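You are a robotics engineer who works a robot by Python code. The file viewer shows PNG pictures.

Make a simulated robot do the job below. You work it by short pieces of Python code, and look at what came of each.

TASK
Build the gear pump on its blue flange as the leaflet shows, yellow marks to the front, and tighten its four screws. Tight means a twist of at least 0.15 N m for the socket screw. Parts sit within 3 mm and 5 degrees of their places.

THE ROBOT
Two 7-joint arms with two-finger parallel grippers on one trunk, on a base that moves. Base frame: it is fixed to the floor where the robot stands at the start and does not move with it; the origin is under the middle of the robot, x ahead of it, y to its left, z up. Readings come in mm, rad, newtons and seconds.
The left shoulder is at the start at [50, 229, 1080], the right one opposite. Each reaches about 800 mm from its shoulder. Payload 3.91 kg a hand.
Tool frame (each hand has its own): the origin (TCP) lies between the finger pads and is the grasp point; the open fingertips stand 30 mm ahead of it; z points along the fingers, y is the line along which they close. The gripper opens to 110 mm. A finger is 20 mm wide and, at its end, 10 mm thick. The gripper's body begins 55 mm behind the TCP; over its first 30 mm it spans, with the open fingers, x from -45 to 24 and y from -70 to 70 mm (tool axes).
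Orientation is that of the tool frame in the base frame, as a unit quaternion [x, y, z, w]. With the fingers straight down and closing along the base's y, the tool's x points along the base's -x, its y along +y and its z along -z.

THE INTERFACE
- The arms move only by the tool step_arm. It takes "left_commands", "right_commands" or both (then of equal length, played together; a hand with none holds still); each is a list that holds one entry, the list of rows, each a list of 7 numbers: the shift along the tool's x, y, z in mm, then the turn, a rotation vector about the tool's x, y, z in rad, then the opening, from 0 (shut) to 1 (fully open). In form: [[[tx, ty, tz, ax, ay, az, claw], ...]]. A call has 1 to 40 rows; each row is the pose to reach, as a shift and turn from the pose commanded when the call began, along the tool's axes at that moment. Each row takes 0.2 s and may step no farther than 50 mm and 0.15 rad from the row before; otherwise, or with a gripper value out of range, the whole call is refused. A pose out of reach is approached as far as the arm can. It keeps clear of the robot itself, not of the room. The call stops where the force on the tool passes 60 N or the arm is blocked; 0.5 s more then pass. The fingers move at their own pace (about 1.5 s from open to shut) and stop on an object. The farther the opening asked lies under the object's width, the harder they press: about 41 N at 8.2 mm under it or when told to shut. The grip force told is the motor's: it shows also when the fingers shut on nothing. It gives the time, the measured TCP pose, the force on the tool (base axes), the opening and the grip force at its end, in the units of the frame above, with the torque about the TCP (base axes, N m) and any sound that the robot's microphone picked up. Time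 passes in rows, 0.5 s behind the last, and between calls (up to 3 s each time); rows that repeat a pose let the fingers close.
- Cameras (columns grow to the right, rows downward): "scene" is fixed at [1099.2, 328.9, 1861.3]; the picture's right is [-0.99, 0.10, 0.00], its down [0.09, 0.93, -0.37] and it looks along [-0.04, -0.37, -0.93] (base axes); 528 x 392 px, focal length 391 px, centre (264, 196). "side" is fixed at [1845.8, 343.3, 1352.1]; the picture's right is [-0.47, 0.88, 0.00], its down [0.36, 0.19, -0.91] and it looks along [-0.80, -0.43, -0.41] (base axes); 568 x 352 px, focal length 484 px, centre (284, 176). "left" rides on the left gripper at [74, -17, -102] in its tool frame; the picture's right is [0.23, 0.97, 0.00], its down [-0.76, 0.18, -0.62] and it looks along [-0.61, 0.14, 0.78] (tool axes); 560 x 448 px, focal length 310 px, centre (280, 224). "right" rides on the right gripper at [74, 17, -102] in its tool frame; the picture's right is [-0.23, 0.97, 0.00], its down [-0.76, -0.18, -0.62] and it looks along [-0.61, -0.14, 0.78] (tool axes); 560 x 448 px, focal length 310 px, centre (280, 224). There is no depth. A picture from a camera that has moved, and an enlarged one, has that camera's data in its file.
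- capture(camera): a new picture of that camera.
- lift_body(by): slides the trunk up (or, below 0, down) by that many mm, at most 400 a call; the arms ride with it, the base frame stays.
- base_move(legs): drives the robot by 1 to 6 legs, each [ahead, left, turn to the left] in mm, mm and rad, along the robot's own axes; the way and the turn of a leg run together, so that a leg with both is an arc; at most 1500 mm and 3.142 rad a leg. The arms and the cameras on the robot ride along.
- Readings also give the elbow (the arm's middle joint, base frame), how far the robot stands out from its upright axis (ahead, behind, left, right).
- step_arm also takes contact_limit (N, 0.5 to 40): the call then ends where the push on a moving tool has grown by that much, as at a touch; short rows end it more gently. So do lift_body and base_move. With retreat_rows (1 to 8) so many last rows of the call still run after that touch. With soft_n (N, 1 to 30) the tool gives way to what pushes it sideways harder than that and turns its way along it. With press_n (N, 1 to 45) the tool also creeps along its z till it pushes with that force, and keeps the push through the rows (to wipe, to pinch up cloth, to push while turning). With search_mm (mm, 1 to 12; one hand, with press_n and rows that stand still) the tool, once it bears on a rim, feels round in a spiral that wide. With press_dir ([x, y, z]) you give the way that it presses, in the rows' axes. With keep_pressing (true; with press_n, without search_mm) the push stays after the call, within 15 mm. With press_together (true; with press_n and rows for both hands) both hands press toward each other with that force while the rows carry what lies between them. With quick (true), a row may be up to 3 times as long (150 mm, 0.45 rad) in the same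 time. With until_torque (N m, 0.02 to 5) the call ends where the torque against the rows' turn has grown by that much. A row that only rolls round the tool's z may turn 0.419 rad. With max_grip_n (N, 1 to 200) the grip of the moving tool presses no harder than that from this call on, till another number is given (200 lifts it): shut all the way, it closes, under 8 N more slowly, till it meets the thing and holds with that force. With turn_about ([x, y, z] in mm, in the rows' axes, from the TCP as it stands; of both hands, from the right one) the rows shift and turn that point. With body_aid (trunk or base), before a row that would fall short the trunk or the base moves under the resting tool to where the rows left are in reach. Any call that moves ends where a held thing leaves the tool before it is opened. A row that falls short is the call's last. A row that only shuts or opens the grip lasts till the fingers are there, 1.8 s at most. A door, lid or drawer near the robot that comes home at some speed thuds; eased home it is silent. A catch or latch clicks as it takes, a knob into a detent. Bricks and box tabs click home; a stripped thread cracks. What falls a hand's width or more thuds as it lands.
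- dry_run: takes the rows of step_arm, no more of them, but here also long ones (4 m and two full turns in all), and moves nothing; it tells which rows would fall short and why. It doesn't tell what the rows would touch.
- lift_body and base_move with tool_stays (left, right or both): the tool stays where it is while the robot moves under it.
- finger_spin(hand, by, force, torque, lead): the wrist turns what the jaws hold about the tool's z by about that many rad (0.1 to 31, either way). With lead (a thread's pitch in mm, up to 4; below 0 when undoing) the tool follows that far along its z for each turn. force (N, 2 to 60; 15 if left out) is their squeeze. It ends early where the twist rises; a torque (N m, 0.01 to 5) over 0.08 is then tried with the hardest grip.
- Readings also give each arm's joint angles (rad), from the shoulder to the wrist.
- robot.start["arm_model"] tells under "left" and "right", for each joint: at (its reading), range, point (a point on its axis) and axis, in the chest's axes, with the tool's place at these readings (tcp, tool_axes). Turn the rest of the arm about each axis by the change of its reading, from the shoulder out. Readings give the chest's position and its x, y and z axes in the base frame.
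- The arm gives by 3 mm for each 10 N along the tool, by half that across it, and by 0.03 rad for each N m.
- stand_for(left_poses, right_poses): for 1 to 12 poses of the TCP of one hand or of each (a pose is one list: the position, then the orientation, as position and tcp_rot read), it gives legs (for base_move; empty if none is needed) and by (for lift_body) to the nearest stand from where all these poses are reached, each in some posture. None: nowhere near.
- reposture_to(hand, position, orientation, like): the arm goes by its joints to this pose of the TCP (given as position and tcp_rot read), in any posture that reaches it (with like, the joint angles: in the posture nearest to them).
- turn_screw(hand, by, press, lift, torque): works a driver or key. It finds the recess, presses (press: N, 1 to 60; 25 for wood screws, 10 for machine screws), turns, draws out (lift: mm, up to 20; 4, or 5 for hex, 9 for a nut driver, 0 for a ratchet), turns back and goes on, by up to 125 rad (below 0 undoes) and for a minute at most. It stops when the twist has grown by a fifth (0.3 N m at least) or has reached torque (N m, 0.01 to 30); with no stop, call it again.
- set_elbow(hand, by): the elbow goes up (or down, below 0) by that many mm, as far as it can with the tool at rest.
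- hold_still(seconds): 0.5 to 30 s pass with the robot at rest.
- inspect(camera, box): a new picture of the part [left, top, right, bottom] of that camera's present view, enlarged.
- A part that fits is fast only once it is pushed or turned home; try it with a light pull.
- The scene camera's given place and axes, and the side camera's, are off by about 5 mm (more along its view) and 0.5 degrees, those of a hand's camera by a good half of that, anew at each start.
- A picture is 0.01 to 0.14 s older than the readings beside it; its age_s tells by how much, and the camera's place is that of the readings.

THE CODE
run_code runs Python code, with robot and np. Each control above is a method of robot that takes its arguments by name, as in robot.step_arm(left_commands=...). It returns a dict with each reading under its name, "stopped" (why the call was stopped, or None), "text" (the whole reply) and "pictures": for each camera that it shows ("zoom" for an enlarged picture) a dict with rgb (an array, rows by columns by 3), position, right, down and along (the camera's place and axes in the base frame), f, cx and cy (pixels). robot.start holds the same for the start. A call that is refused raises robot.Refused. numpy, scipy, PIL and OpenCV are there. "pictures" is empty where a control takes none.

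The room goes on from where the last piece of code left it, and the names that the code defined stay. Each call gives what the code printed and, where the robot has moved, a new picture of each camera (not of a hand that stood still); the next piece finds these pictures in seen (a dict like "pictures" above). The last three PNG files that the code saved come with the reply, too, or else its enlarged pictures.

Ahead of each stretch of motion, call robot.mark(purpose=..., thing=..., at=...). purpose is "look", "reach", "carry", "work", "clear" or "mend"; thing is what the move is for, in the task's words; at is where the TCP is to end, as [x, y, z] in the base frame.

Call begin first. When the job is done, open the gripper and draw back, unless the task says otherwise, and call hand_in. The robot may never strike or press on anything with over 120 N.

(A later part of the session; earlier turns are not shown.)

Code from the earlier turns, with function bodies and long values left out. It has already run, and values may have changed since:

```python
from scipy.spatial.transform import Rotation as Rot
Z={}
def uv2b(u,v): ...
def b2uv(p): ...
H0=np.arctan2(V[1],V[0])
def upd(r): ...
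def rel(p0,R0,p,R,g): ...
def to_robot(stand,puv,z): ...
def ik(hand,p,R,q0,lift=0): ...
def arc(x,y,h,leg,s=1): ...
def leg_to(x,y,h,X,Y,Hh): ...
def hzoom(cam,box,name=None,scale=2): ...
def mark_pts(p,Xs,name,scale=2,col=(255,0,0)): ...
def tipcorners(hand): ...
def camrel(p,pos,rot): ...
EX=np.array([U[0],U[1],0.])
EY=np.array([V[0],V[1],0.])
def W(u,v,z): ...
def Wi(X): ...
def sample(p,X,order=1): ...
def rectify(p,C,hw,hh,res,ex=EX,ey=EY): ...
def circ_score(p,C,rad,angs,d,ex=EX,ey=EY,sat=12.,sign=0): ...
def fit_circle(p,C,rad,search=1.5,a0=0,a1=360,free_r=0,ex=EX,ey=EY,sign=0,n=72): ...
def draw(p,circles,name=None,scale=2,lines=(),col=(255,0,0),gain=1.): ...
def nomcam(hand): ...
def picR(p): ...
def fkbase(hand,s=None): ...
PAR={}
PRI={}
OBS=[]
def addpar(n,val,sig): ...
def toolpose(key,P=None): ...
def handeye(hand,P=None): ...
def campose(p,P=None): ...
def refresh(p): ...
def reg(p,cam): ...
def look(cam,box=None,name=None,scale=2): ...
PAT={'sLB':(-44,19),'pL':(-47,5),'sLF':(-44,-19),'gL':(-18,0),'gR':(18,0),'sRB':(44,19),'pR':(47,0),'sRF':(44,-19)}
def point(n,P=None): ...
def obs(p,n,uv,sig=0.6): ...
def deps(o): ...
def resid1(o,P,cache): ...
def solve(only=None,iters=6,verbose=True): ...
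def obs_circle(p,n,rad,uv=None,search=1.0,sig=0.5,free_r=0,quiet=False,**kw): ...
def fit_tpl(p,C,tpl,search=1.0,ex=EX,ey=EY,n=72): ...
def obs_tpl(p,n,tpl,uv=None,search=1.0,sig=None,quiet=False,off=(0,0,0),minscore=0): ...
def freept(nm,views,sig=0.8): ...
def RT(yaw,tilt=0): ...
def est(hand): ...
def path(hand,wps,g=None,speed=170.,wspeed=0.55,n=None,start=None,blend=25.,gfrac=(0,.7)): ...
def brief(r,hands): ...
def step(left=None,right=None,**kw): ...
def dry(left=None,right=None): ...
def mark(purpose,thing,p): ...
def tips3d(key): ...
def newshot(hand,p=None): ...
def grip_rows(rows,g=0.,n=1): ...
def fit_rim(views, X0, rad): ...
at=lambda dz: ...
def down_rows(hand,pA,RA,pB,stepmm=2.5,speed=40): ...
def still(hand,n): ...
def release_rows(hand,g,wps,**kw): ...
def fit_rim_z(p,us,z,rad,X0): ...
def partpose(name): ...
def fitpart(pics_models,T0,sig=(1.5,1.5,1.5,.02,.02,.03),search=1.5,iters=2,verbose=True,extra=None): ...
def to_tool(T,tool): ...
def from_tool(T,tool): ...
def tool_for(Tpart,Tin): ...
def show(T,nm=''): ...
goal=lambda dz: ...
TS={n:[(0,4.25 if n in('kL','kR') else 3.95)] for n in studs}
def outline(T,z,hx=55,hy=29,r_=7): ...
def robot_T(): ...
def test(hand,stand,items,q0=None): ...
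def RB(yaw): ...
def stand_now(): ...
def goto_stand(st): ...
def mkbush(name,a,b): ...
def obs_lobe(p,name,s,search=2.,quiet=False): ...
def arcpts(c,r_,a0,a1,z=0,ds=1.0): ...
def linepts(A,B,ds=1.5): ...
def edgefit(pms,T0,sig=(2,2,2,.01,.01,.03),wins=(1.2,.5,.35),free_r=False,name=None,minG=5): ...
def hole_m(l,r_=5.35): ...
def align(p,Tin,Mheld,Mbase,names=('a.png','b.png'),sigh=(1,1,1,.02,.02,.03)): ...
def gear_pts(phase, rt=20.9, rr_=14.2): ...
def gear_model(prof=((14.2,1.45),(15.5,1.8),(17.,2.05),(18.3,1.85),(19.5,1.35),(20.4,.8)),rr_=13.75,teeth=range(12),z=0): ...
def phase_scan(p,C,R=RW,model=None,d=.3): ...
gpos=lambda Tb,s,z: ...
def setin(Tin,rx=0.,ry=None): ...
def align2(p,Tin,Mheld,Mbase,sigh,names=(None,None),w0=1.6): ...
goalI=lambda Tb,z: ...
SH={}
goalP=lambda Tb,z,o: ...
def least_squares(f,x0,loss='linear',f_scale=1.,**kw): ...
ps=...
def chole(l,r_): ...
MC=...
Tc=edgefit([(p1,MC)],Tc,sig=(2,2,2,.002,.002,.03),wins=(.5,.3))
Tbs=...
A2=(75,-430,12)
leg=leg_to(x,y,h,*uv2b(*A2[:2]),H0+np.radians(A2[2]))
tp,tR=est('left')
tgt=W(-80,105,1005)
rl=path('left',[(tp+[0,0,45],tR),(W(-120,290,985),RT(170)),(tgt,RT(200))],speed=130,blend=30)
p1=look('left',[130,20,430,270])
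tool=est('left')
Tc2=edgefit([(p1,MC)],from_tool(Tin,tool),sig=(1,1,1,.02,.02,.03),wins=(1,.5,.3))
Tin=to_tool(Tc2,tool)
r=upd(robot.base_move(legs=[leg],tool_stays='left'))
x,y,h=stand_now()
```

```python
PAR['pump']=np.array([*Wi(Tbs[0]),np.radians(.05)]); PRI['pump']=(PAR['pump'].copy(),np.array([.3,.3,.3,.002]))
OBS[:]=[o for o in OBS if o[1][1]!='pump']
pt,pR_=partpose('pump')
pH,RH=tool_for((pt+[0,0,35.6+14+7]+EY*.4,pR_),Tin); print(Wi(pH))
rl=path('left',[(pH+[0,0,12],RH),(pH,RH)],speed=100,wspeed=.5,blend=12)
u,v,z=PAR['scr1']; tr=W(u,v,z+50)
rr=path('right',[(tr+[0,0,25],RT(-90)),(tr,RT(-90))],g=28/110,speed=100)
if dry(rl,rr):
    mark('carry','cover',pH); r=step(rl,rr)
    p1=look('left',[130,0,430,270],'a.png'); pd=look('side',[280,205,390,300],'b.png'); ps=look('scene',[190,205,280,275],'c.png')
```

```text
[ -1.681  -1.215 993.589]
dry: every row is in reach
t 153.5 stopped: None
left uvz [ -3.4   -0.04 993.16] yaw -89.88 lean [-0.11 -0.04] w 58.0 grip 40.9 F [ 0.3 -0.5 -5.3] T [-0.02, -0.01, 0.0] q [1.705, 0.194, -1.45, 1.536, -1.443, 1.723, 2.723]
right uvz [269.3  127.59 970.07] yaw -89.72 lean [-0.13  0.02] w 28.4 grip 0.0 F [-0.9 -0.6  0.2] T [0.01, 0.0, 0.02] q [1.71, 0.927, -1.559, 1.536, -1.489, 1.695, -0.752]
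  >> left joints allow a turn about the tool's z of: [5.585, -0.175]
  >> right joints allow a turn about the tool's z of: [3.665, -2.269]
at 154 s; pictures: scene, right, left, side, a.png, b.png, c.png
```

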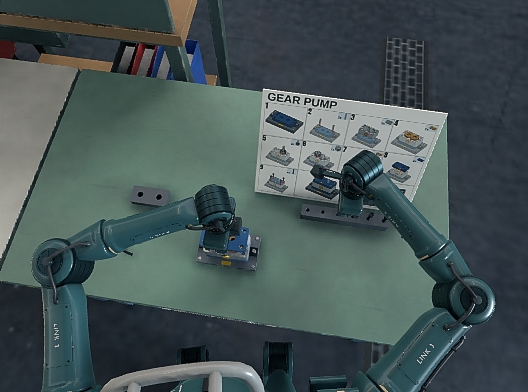

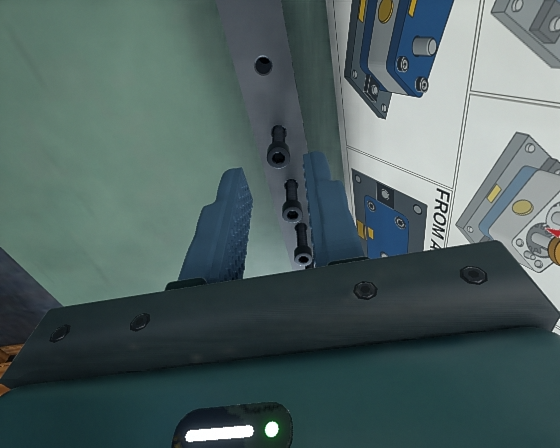

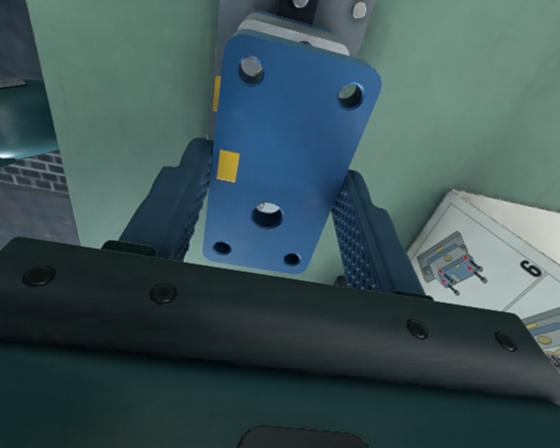

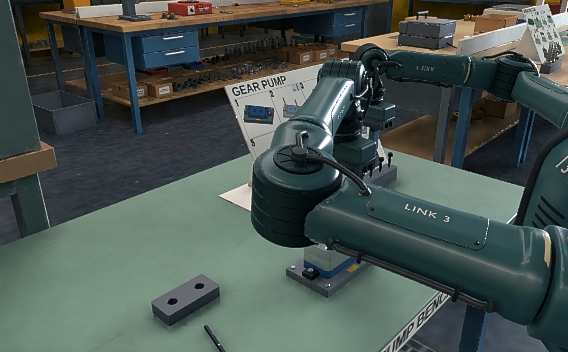

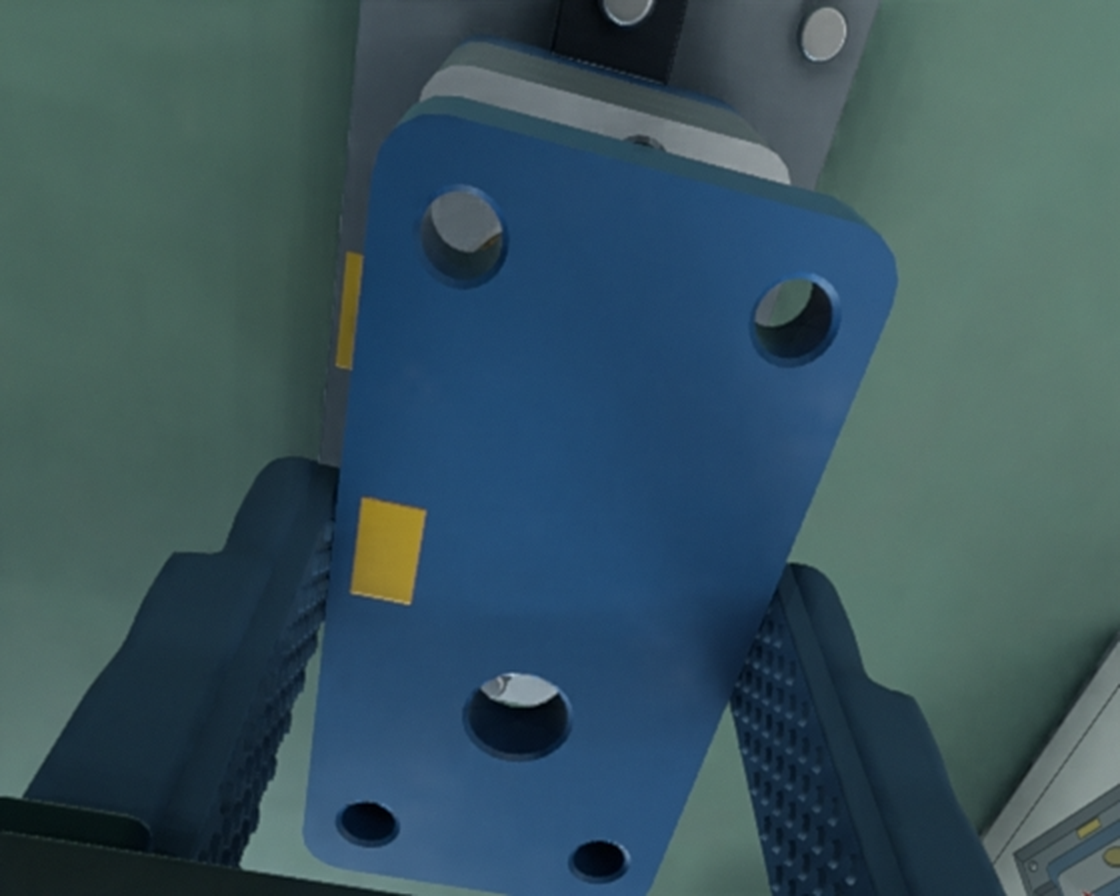

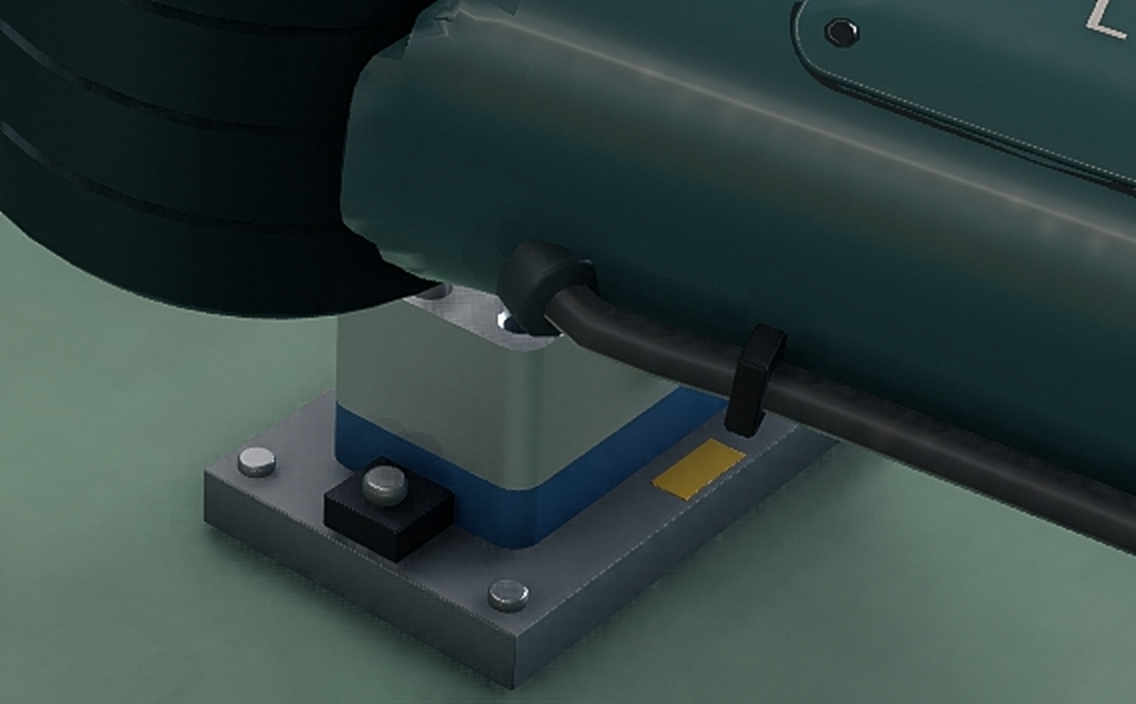

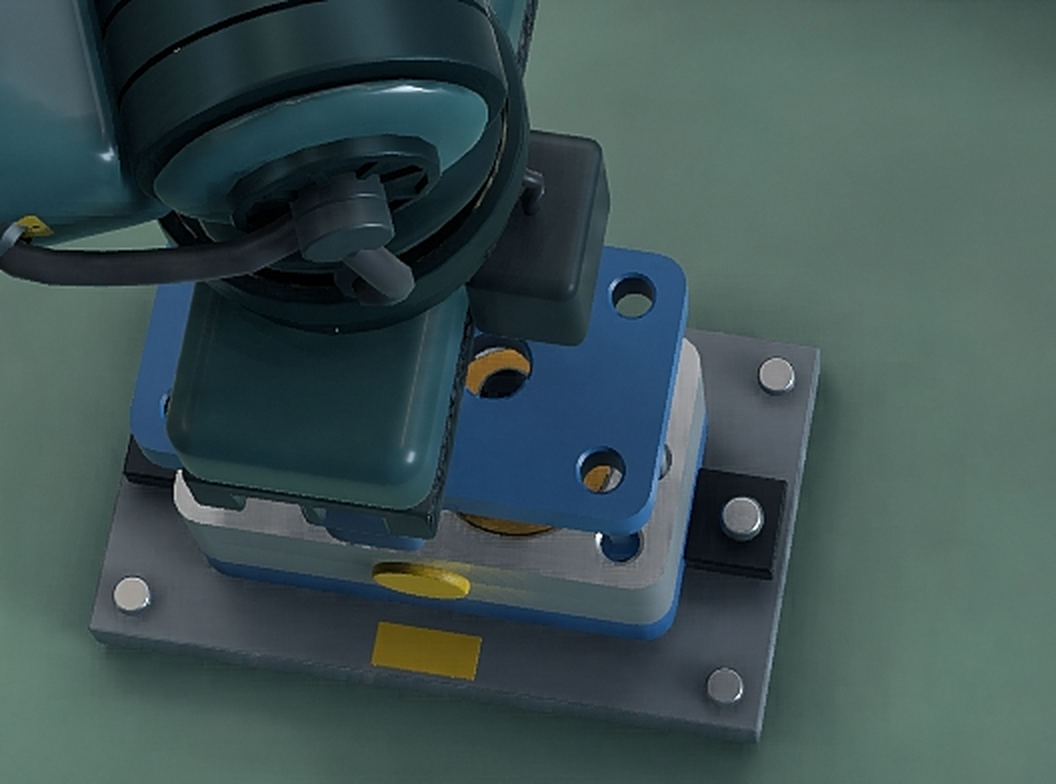

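```python
loc=lambda n:partpose('pump')[1].inv().apply(point(('free',n))-partpose('pump')[0])
def stud_m(n): l=loc(n); return arcpts(l,TS[n][0][1],0,360,l[2],.4)
MBL=[stud_m('kL'),stud_m('kLB'),linepts((-55,22,0),(-55,-22,0)),arcpts((-48,22),7,110,180,0,.5),arcpts((-48,-22),7,180,255,0,.5)]
MCS=chole(PAT['sRF'],4.3)[:1]+chole(PAT['sRB'],4.3)[:1]+[linepts((55,-22,0),(55,22,0)),linepts((20,-29,0),(47,-29,0))]
def cover_align(Tin,names=(None,None)):
    p1=look('left',[130,0,430,270]); p2=look('left',[225,0,385,128]); ps=look('scene',[205,210,275,270]); tool=est('left')
    Th=edgefit([(p1,MC)],from_tool(Tin,tool),sig=(1,1,1,.02,.02,.03),wins=(1,.5,.3))
    Tb=edgefit([(p2,MBL)],partpose('pump'),sig=(2,2,.6,.001,.001,.002),wins=(1.6,.5,.3),name=names[0])
    d=to_tool(Th,Tb); print('hand cam: cover in body frame',d[0],np.degrees(d[1].as_rotvec()))
    pt,pR_=partpose('pump')
    Ts=edgefit([(ps,MCS)],from_tool(d,(pt,pR_)),sig=(2,2,.02,.0003,.0003,.002),wins=(1.2,.6,.5),name=names[1])
    d2=to_tool(Ts,(pt,pR_)); print('scene cam: cover in body frame',d2[0],np.degrees(d2[1].as_rotvec()))
    Ti=to_tool(Th,tool); print('in hand',Ti[0],np.degrees((Ti[1]*Rot.from_euler('y',np.pi)).as_rotvec()))
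    return Ti,Tb,d,d2
Tin,Tb,d,d2=cover_align(Tin,('a.png','b.png'))
```

```text
edgefit d [-0.01   0.027  0.004] [-0.047  0.057 -0.012] dr [] n 449 of 542 med 0.044 sd [0.015 0.009 0.032 0.054 0.029 0.013]
edgefit d [ 0.137 -0.388 -0.783] [0.087 0.032 0.016] dr [] n 145 of 192 med 0.039 sd [0.019 0.03  0.161 0.043 0.026 0.029]
hand cam: cover in body frame [-1.498  1.278 56.997] [-0.218  0.054  0.033]
edgefit d [-0.063  0.031  0.001] [ 0.001 -0.001  0.024] dr [] n 136 of 155 med 0.045 sd [0.015 0.032 0.02  0.017 0.017 0.04 ]
scene cam: cover in body frame [-1.43   1.264 56.998] [-0.216  0.053  0.057]
in hand [-0.367 -0.08  19.496] [ 0.09  -0.     0.061]
at 154 s; pictures: a.png, b.png
```

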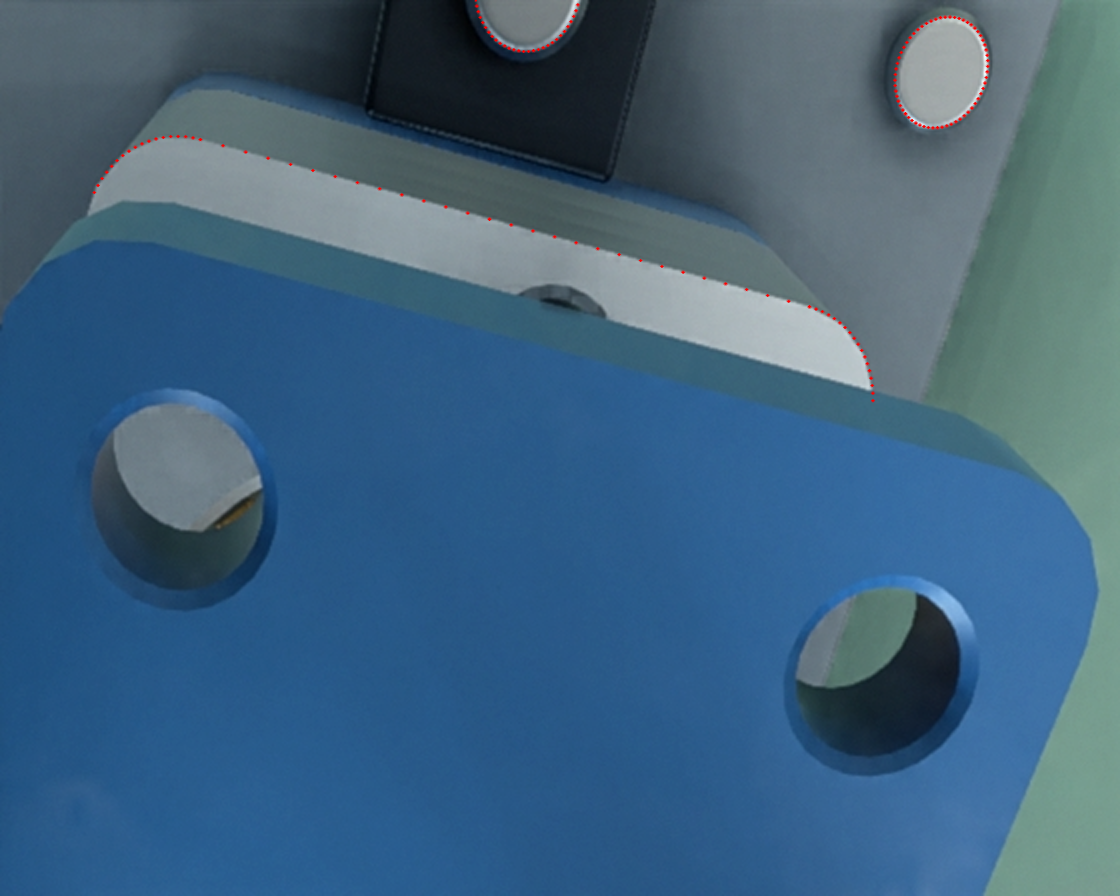

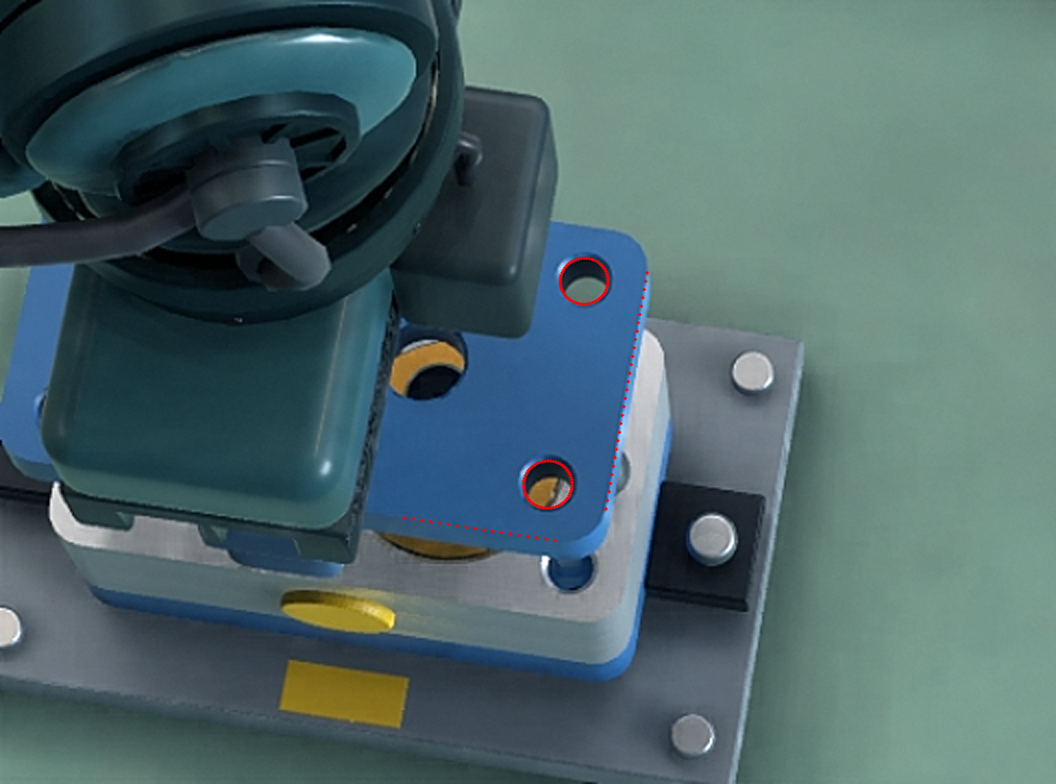

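```python
tp,tR=est('left')
pA,RA=tool_for(goalP(Tb,35.6+14+2.8,(.15,.5)),Tin); print(Wi(pA)-Wi(tp))
rl=path('left',[(pA,RA)],n=4); rl+=[rl[-1]]
mark('carry','cover',pA); r=step(left=rl,contact_limit=6)
Tin,Tb,d,d2=cover_align(Tin)
```

```text
[ 1.587 -0.733 -4.599]
t 154.8 stopped: None
left uvz [ -1.77  -1.88 988.26] yaw -89.88 lean [-0.1  -0.08] w 58.0 grip 40.9 F [ 0.5  0.  -6. ] T [-0.04, 0.0, -0.01] q [1.696, 0.194, -1.456, 1.546, -1.449, 1.714, 2.731]
  >> left joints allow a turn about the tool's z of: [5.585, -0.175]
edgefit d [-0.003 -0.004 -0.002] [-0.026 -0.012 -0.016] dr [] n 451 of 542 med 0.043 sd [0.015 0.009 0.032 0.054 0.029 0.013]
edgefit d [ 0.063 -0.329 -0.832] [0.088 0.066 0.059] dr [] n 142 of 192 med 0.04 sd [0.018 0.03  0.151 0.039 0.025 0.029]
hand cam: cover in body frame [-0.029 -0.55  52.146] [-0.269  0.044 -0.024]
edgefit d [-0.054  0.074 -0.   ] [-0.001  0.    -0.008] dr [] n 141 of 155 med 0.046 sd [0.015 0.031 0.02  0.017 0.017 0.04 ]
scene cam: cover in body frame [ 0.042 -0.608 52.146] [-0.27   0.045 -0.032]
in hand [-0.369 -0.076 19.498] [ 0.117 -0.012  0.077]
at 155 s; pictures: scene, left, side, 308_zoom.png, 309_zoom.png, 310_zoom.png
```

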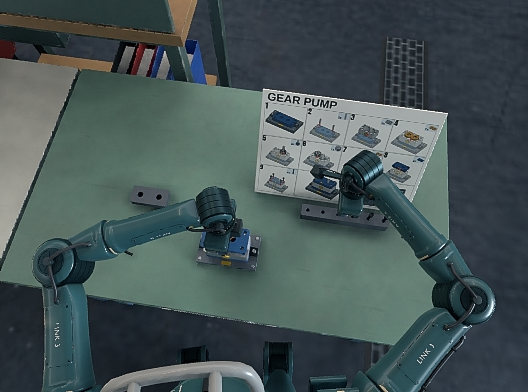

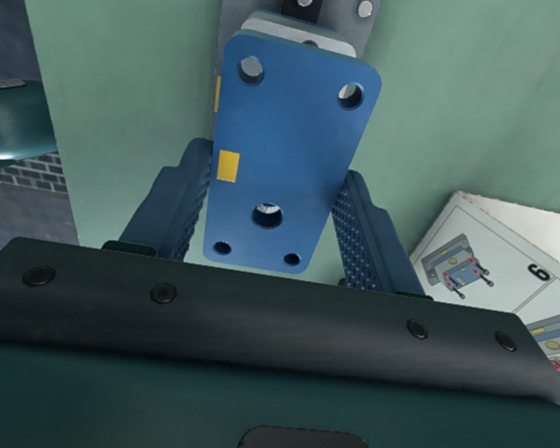

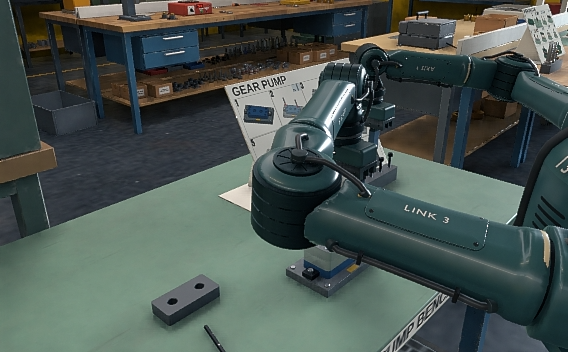

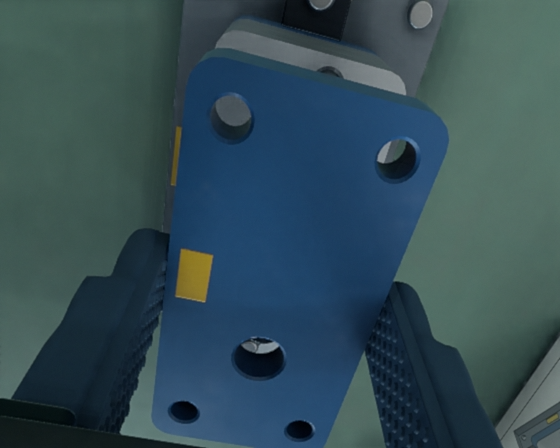

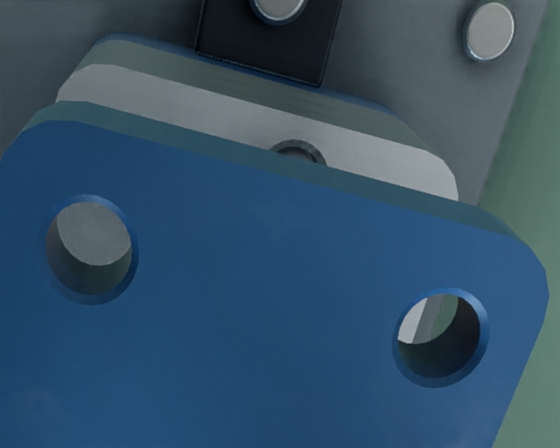

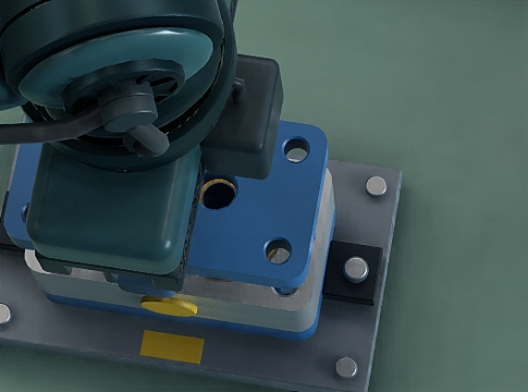

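```python
tp,tR=est('left')
pA,RA=tool_for(goalP(Tb,35.6+14+1.5,(.1,.45)),Tin); pB,_=tool_for(goalP(Tb,7.5+14+2.5,(.05,.35)),Tin)
rl=path('left',[(pA,RA)],n=2)
rl+=[rel(tp,tR,pA+(pB-pA)*s,RA,0.) for s in [.05,.1,.16,.25,.4,.55,.7,.85,1.]]
mark('carry','cover',pB); r=step(left=rl,contact_limit=8)
MBL=[stud_m('kL'),stud_m('kLB'),linepts((-55,22,0),(-55,-22,0)),arcpts((-48,22),7,140,180,0,.5),arcpts((-48,-22),7,180,225,0,.5)]
Tin,Tb,d,d2=cover_align(Tin,('a.png','b.png'))
```

```text
t 157.5 stopped: None
left uvz [ -0.84  -1.14 959.61] yaw -89.93 lean [-0.07  0.35] w 58.0 grip 41.2 F [-0.1 -1.5 -5.1] T [0.03, -0.03, 0.02] q [1.653, 0.201, -1.492, 1.569, -1.497, 1.665, 2.738]
  >> left joints allow a turn about the tool's z of: [5.585, -0.175]
edgefit d [ 0.007  0.001 -0.004] [0.005 0.009 0.003] dr [] n 372 of 542 med 0.048 sd [0.014 0.009 0.032 0.054 0.028 0.012]
edgefit d [-0.076  0.223 -0.543] [ 0.013  0.032 -0.006] dr [] n 128 of 176 med 0.027 sd [0.024 0.042 0.174 0.05  0.028 0.029]
hand cam: cover in body frame [ 0.477  0.548 23.188] [ 0.218  0.077 -0.013]
edgefit d [-0.071  0.015  0.   ] [ 0.    -0.    -0.041] dr [] n 117 of 155 med 0.042 sd [0.017 0.035 0.02  0.017 0.017 0.042]
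scene cam: cover in body frame [ 0.549  0.551 23.188] [ 0.218  0.076 -0.053]
in hand [-0.363 -0.079 19.502] [ 0.112 -0.003  0.073]
at 158 s; pictures: scene, left, side, a.png, b.png
```

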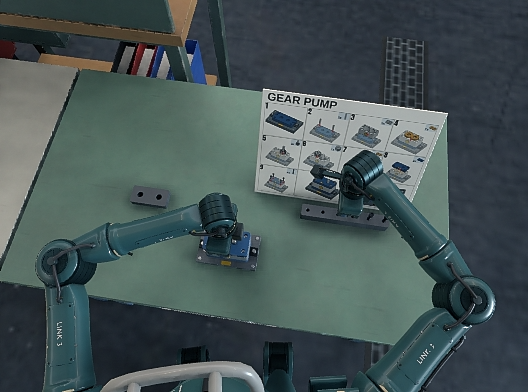

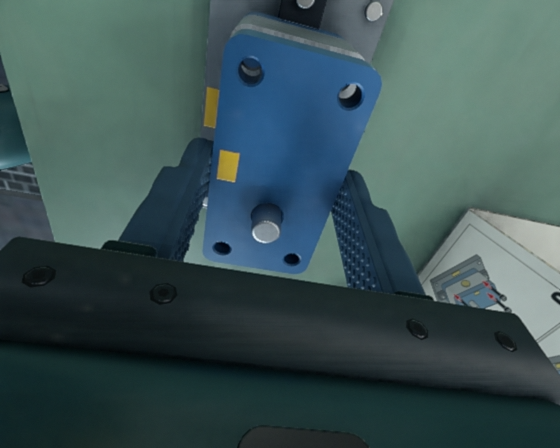

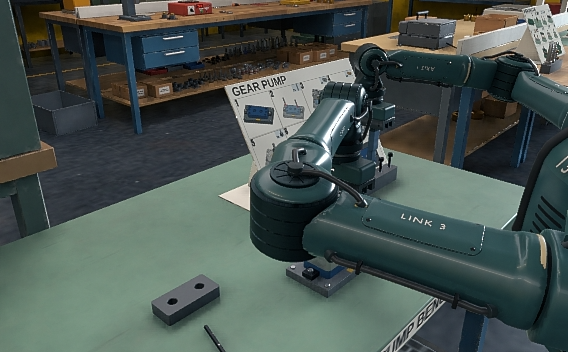

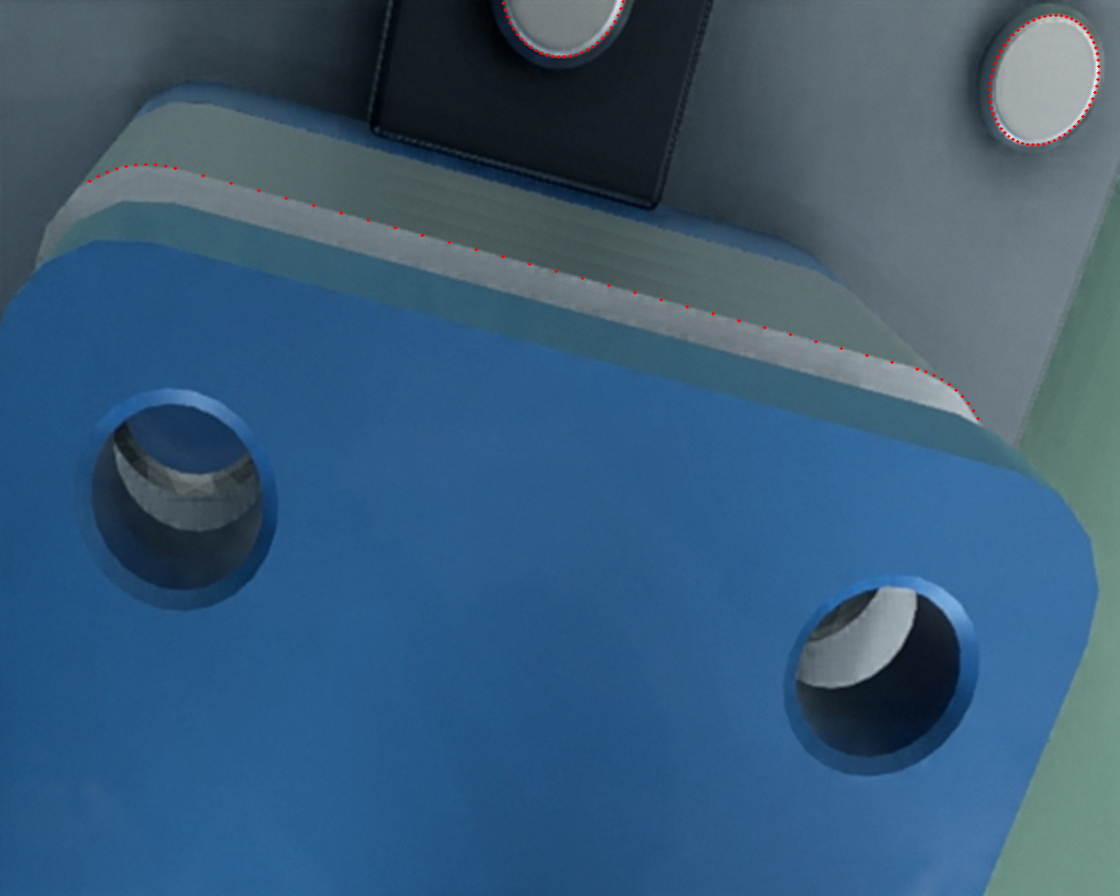

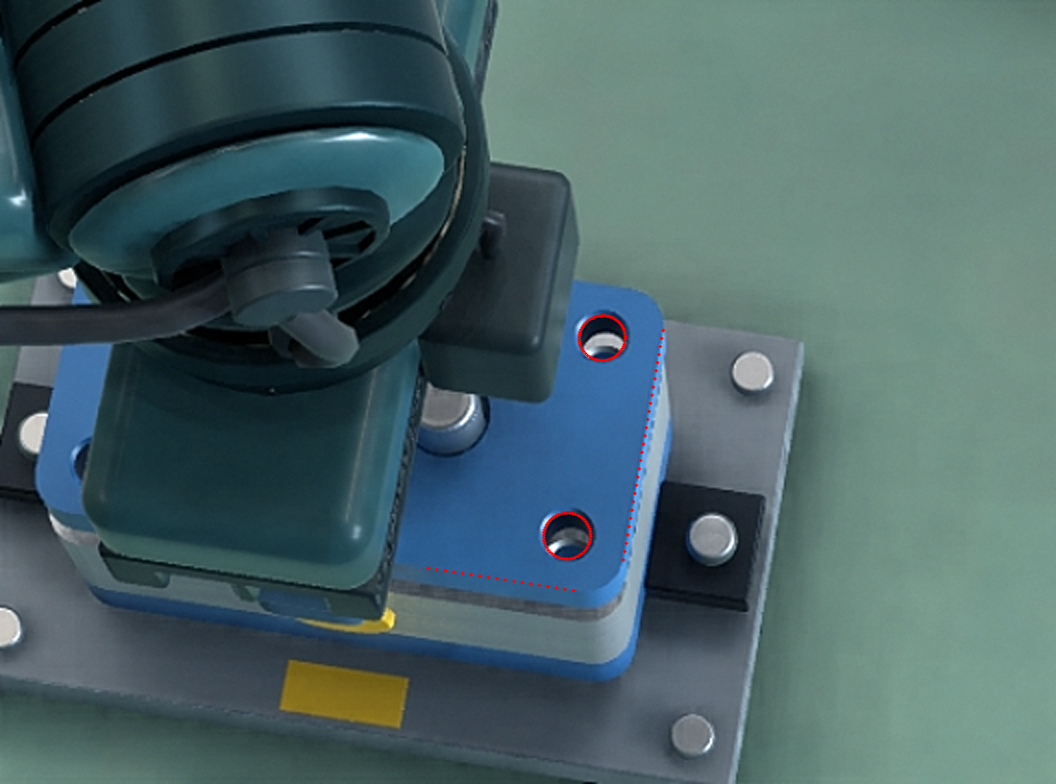

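```python
tp,tR=est('left')
pA,RA=tool_for(goalP(Tb,22.3,(.05,.15)),Tin); pB,_=tool_for(goalP(Tb,14-4.2,(0,0)),Tin)
rl=[rel(tp,tR,pA+(pB-pA)*s,RA,0.) for s in np.linspace(0,1,8)]
mark('carry','cover',pB+[0,0,4.2]); r=step(left=rl,contact_limit=15)
MBL=[stud_m('kL'),stud_m('kLB')]
Tin,Tb,d,d2=cover_align(Tin,('a.png','b.png')); pd=look('side',[280,205,390,300],'c.png')
```

```text
t 159.5 stopped: None
left uvz [ -0.51  -1.56 950.83] yaw -89.94 lean [0.08 0.21] w 58.0 grip 40.9 F [-0.5 -0.2  1.5] T [0.16, -0.19, 0.04] q [1.637, 0.202, -1.501, 1.573, -1.508, 1.651, 2.737]
  >> left joints allow a turn about the tool's z of: [5.585, -0.175]
edgefit d [-0.001  0.004 -0.002] [-0.001  0.026  0.004] dr [] n 363 of 542 med 0.037 sd [0.014 0.009 0.032 0.054 0.028 0.012]
edgefit d [-0.669  0.607 -0.434] [-0.013 -0.01  -0.039] dr [] n 70 of 128 med 0.022 sd [0.045 0.061 0.202 0.056 0.056 0.038]
hand cam: cover in body frame [ 0.376  0.575 14.306] [ 0.122 -0.005  0.041]
edgefit d [-0.026  0.015 -0.   ] [ 0.    -0.     0.003] dr [] n 113 of 155 med 0.042 sd [0.017 0.036 0.02  0.017 0.017 0.044]
scene cam: cover in body frame [ 0.405  0.567 14.306] [ 0.122 -0.005  0.044]
in hand [-0.365 -0.083 19.504] [0.113 0.023 0.069]
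at 160 s; pictures: scene, left, side, a.png, b.png, c.png
```

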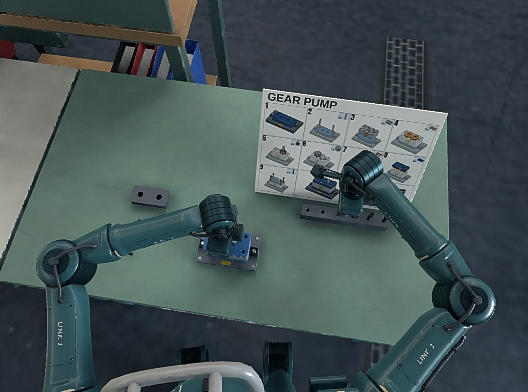

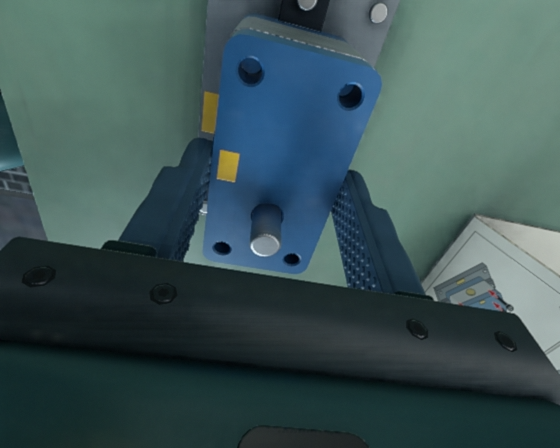

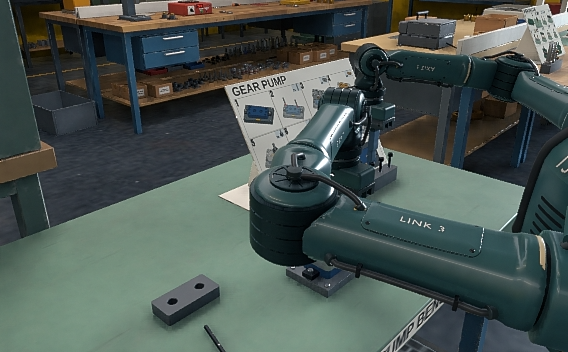

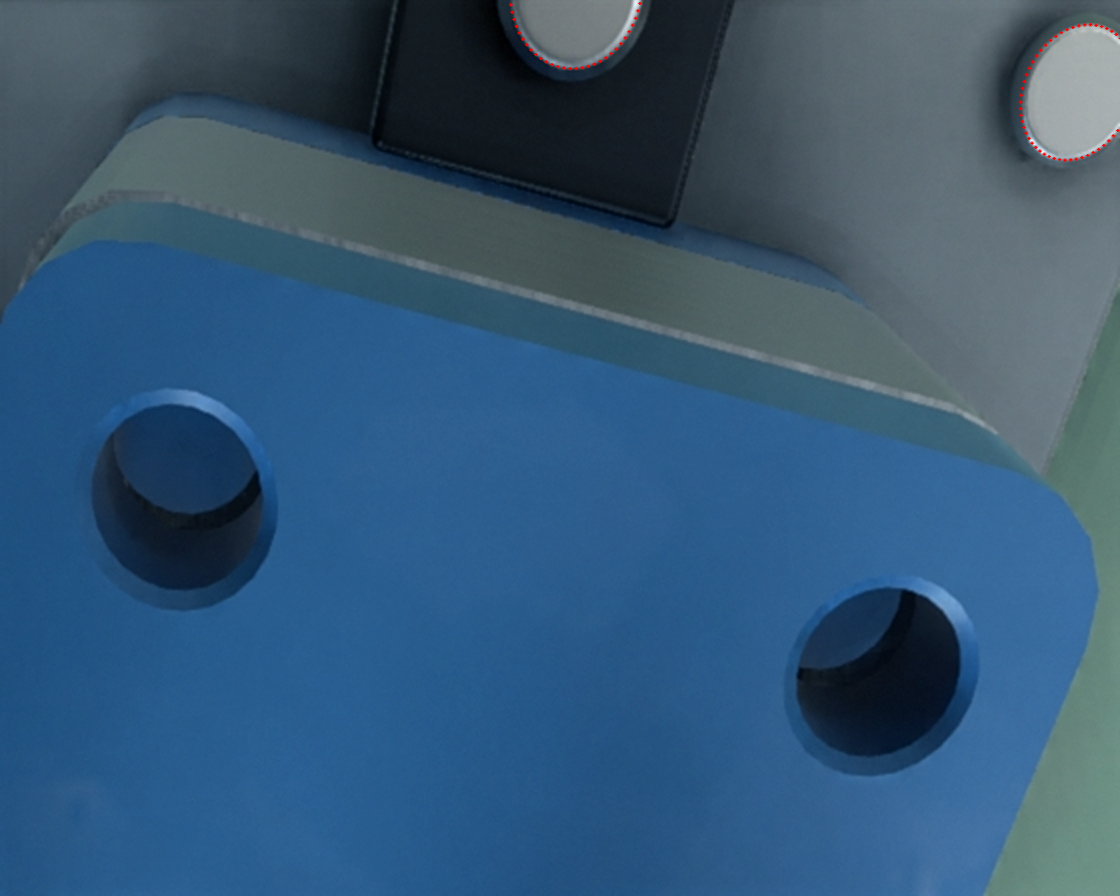

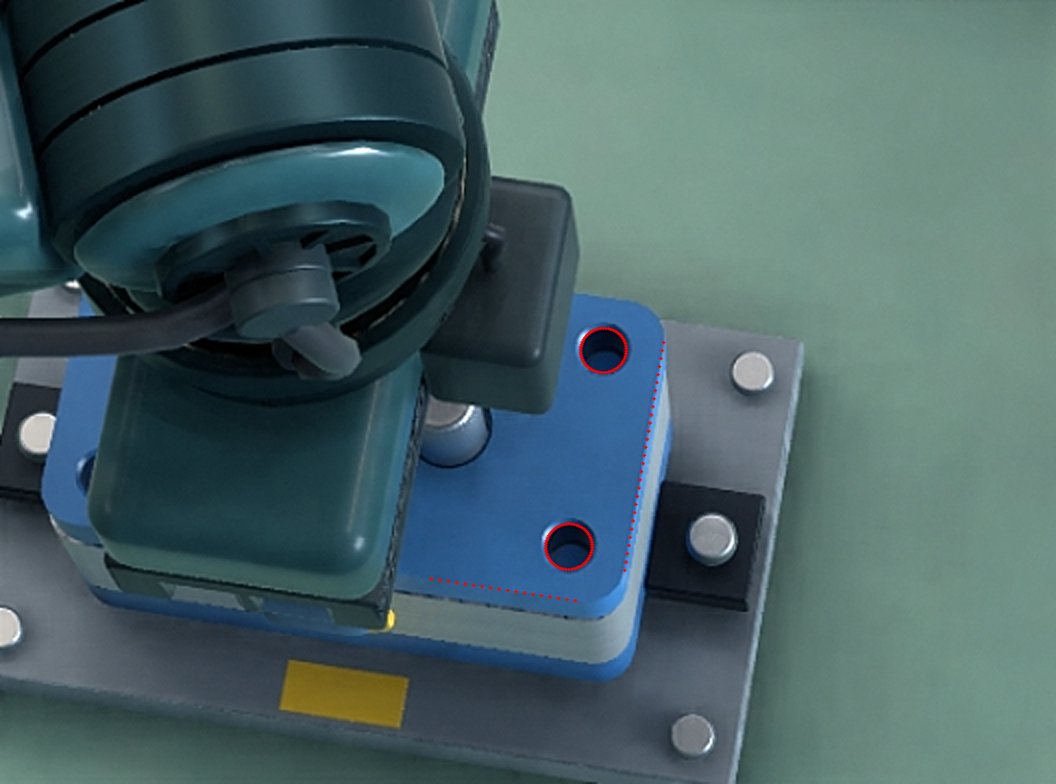

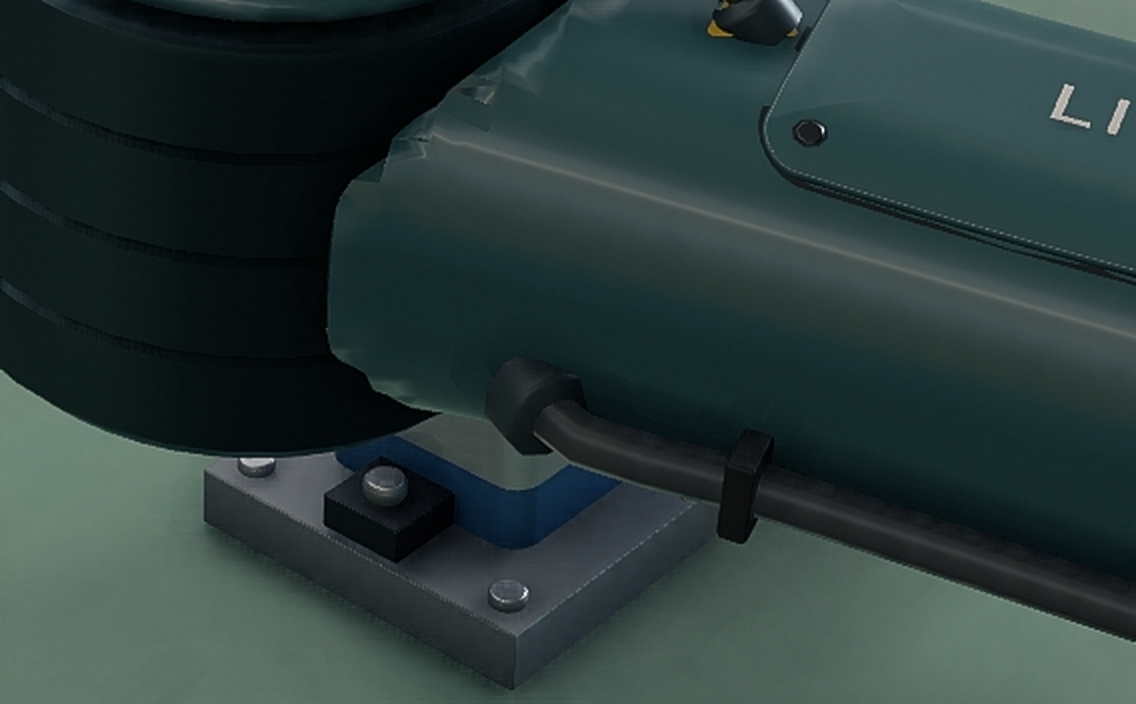

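```python
tp,tR=est('left'); pA=tp-EX*.55-EY*.95+[0,0,.9]
rl=path('left',[(pA,tR)],n=3)
mark('work','cover',pA); r=step(left=rl,contact_limit=8)
Tin,Tb,d,d2=cover_align(Tin,('a.png','b.png'))
```

```text
t 160.5 stopped: None
left uvz [ -1.84  -1.24 950.71] yaw -89.94 lean [0.08 0.15] w 58.0 grip 40.7 F [1.8 2.9 1.9] T [0.09, -0.32, -0.04] q [1.637, 0.206, -1.501, 1.576, -1.508, 1.651, 2.738]
  >> left joints allow a turn about the tool's z of: [5.585, -0.175]
edgefit d [-0.008 -0.007 -0.022] [ 0.039 -0.004  0.003] dr [] n 366 of 542 med 0.041 sd [0.014 0.009 0.032 0.054 0.028 0.012]
edgefit d [ 0.036 -0.523 -0.481] [-0.013 -0.009 -0.03 ] dr [] n 69 of 128 med 0.034 sd [0.046 0.061 0.214 0.056 0.056 0.039]
hand cam: cover in body frame [ 0.162 -0.12  14.299] [ 0.113 -0.028 -0.   ]
edgefit d [-0.055 -0.025 -0.   ] [-0.    -0.    -0.034] dr [] n 124 of 155 med 0.04 sd [0.016 0.036 0.02  0.017 0.017 0.043]
scene cam: cover in body frame [ 0.209 -0.082 14.299] [ 0.112 -0.028 -0.034]
in hand [-0.371 -0.074 19.527] [0.074 0.019 0.066]
at 160 s; pictures: scene, side, a.png, b.png
```

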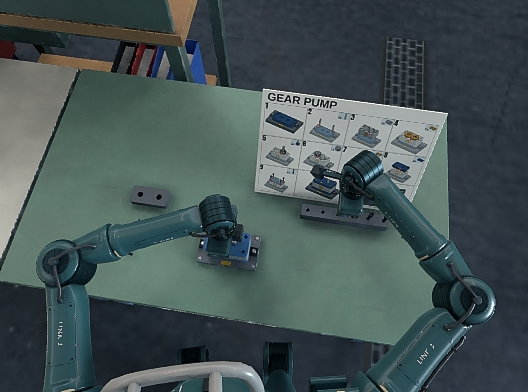

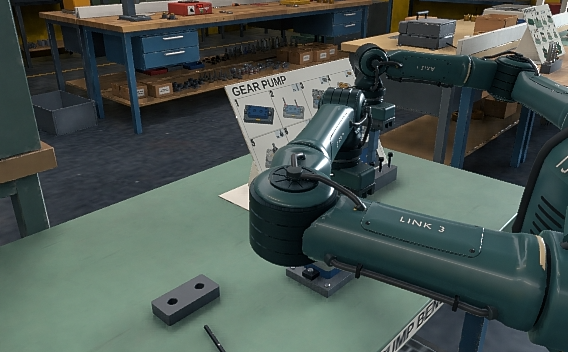

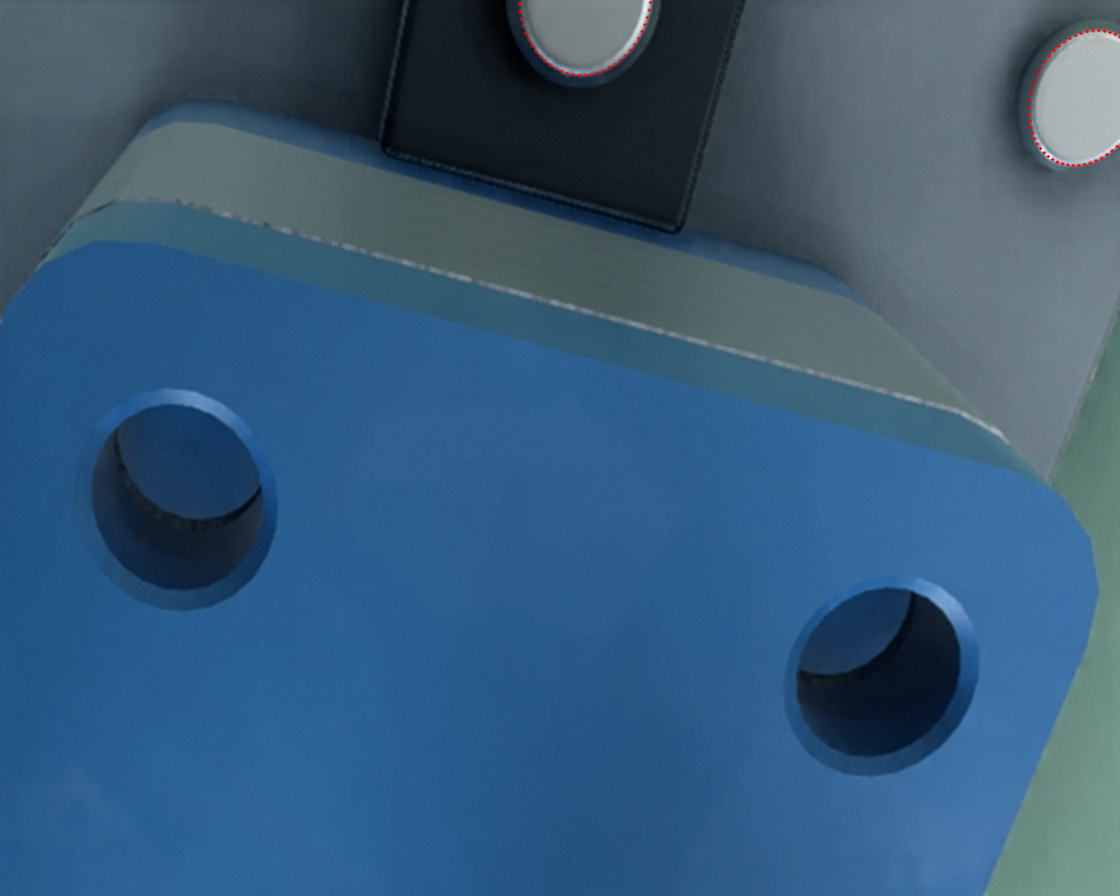

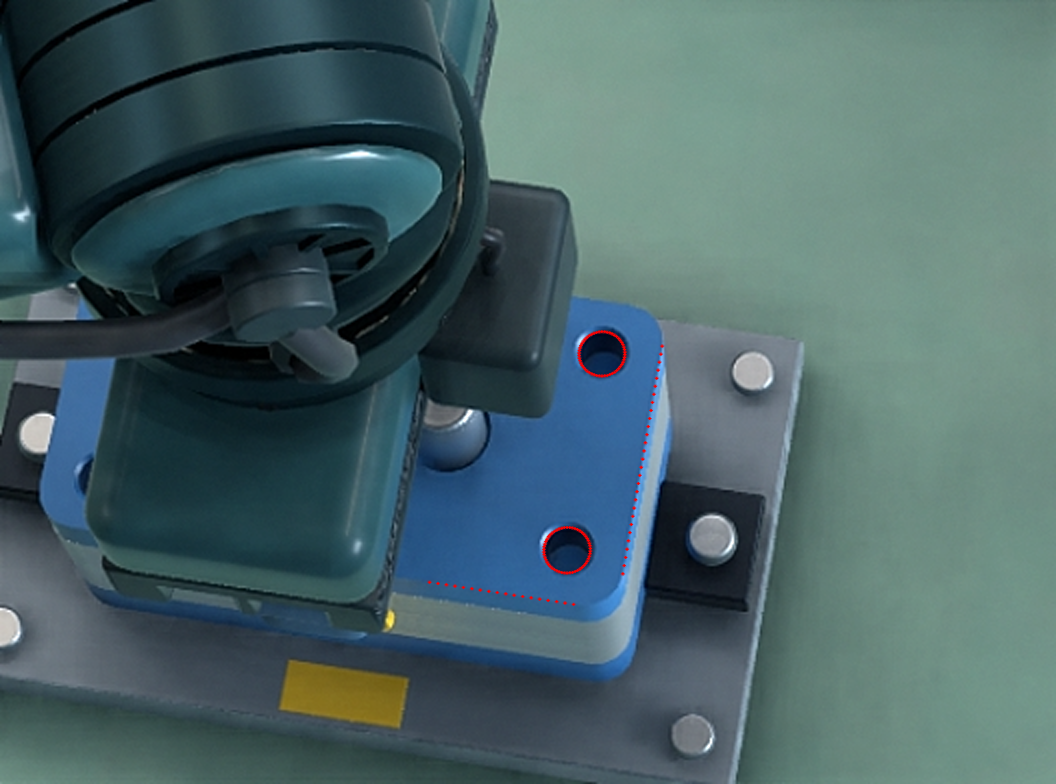

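```python
pr=look('right',[235,110,345,280],'a.png')
TSH=[(0,6.3)]
for n in('scr1','scr2','scr3'): obs_tpl(pr,('free',n),TSH,search=2.5)
OBS[:]=[o for o in OBS if not(o[0]['cam']=='scene' and str(o[1][1]).startswith('scr'))]
for i in range(1,5): obs_tpl(Z['sc_rack'],('free','scr%d'%i),TSH,search=2,sig=.6)
SD=solve()
for n in('scr1','scr2','scr3','scr4',pr['shot']): print(n,PAR[n],SD[n])
draw(pr,[(point(('free',n)),6.3) for n in('scr1','scr2','scr3')],'a.png',gain=1.8)
pS=Z['sd_rack']; draw(pS,[(point(('free','scr%d'%i))-[0,0,dz],6.45) for i in range(1,5) for dz in(0,8)],'b.png',gain=1.5)
```

```text
right ('scr1',) [-0.173  0.166] 1.36
right ('scr2',) [-0.101  0.436] 1.33
right ('scr3',) [-0.186 -0.265] 1.46
scene ('scr1',) [-0.116  0.216] 1.19
scene ('scr2',) [0.492 0.21 ] 1.29
scene ('scr3',) [ 0.235 -0.794] 1.4
scene ('scr4',) [ 0.351 -0.626] 1.58
n 180 rms 0.52 worst [('right', (('right', 15.5), -1, 1), np.float64(2.2)), ('right', ('flange', (-47, 5)), np.float64(2.0)), ('side', (('right', 17.9), 1, -1), np.float64(1.4)), ('scene', ('pin1',), np.float64(1.2))]
scr1 [268.659 128.438 919.771] [0.261 0.304 0.513]
scr2 [308.226 128.465 920.092] [0.332 0.315 0.515]
scr3 [348.343 128.639 920.254] [0.403 0.348 0.561]
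scr4 [388.461 128.669 920.115] [0.482 0.513 0.8  ]
('right', 160.5) [-0.122  0.219  0.034  0.    -0.    -0.   ] [0.311 0.352 0.438 0.001 0.001 0.001]
at 160 s; pictures: a.png, b.png
```

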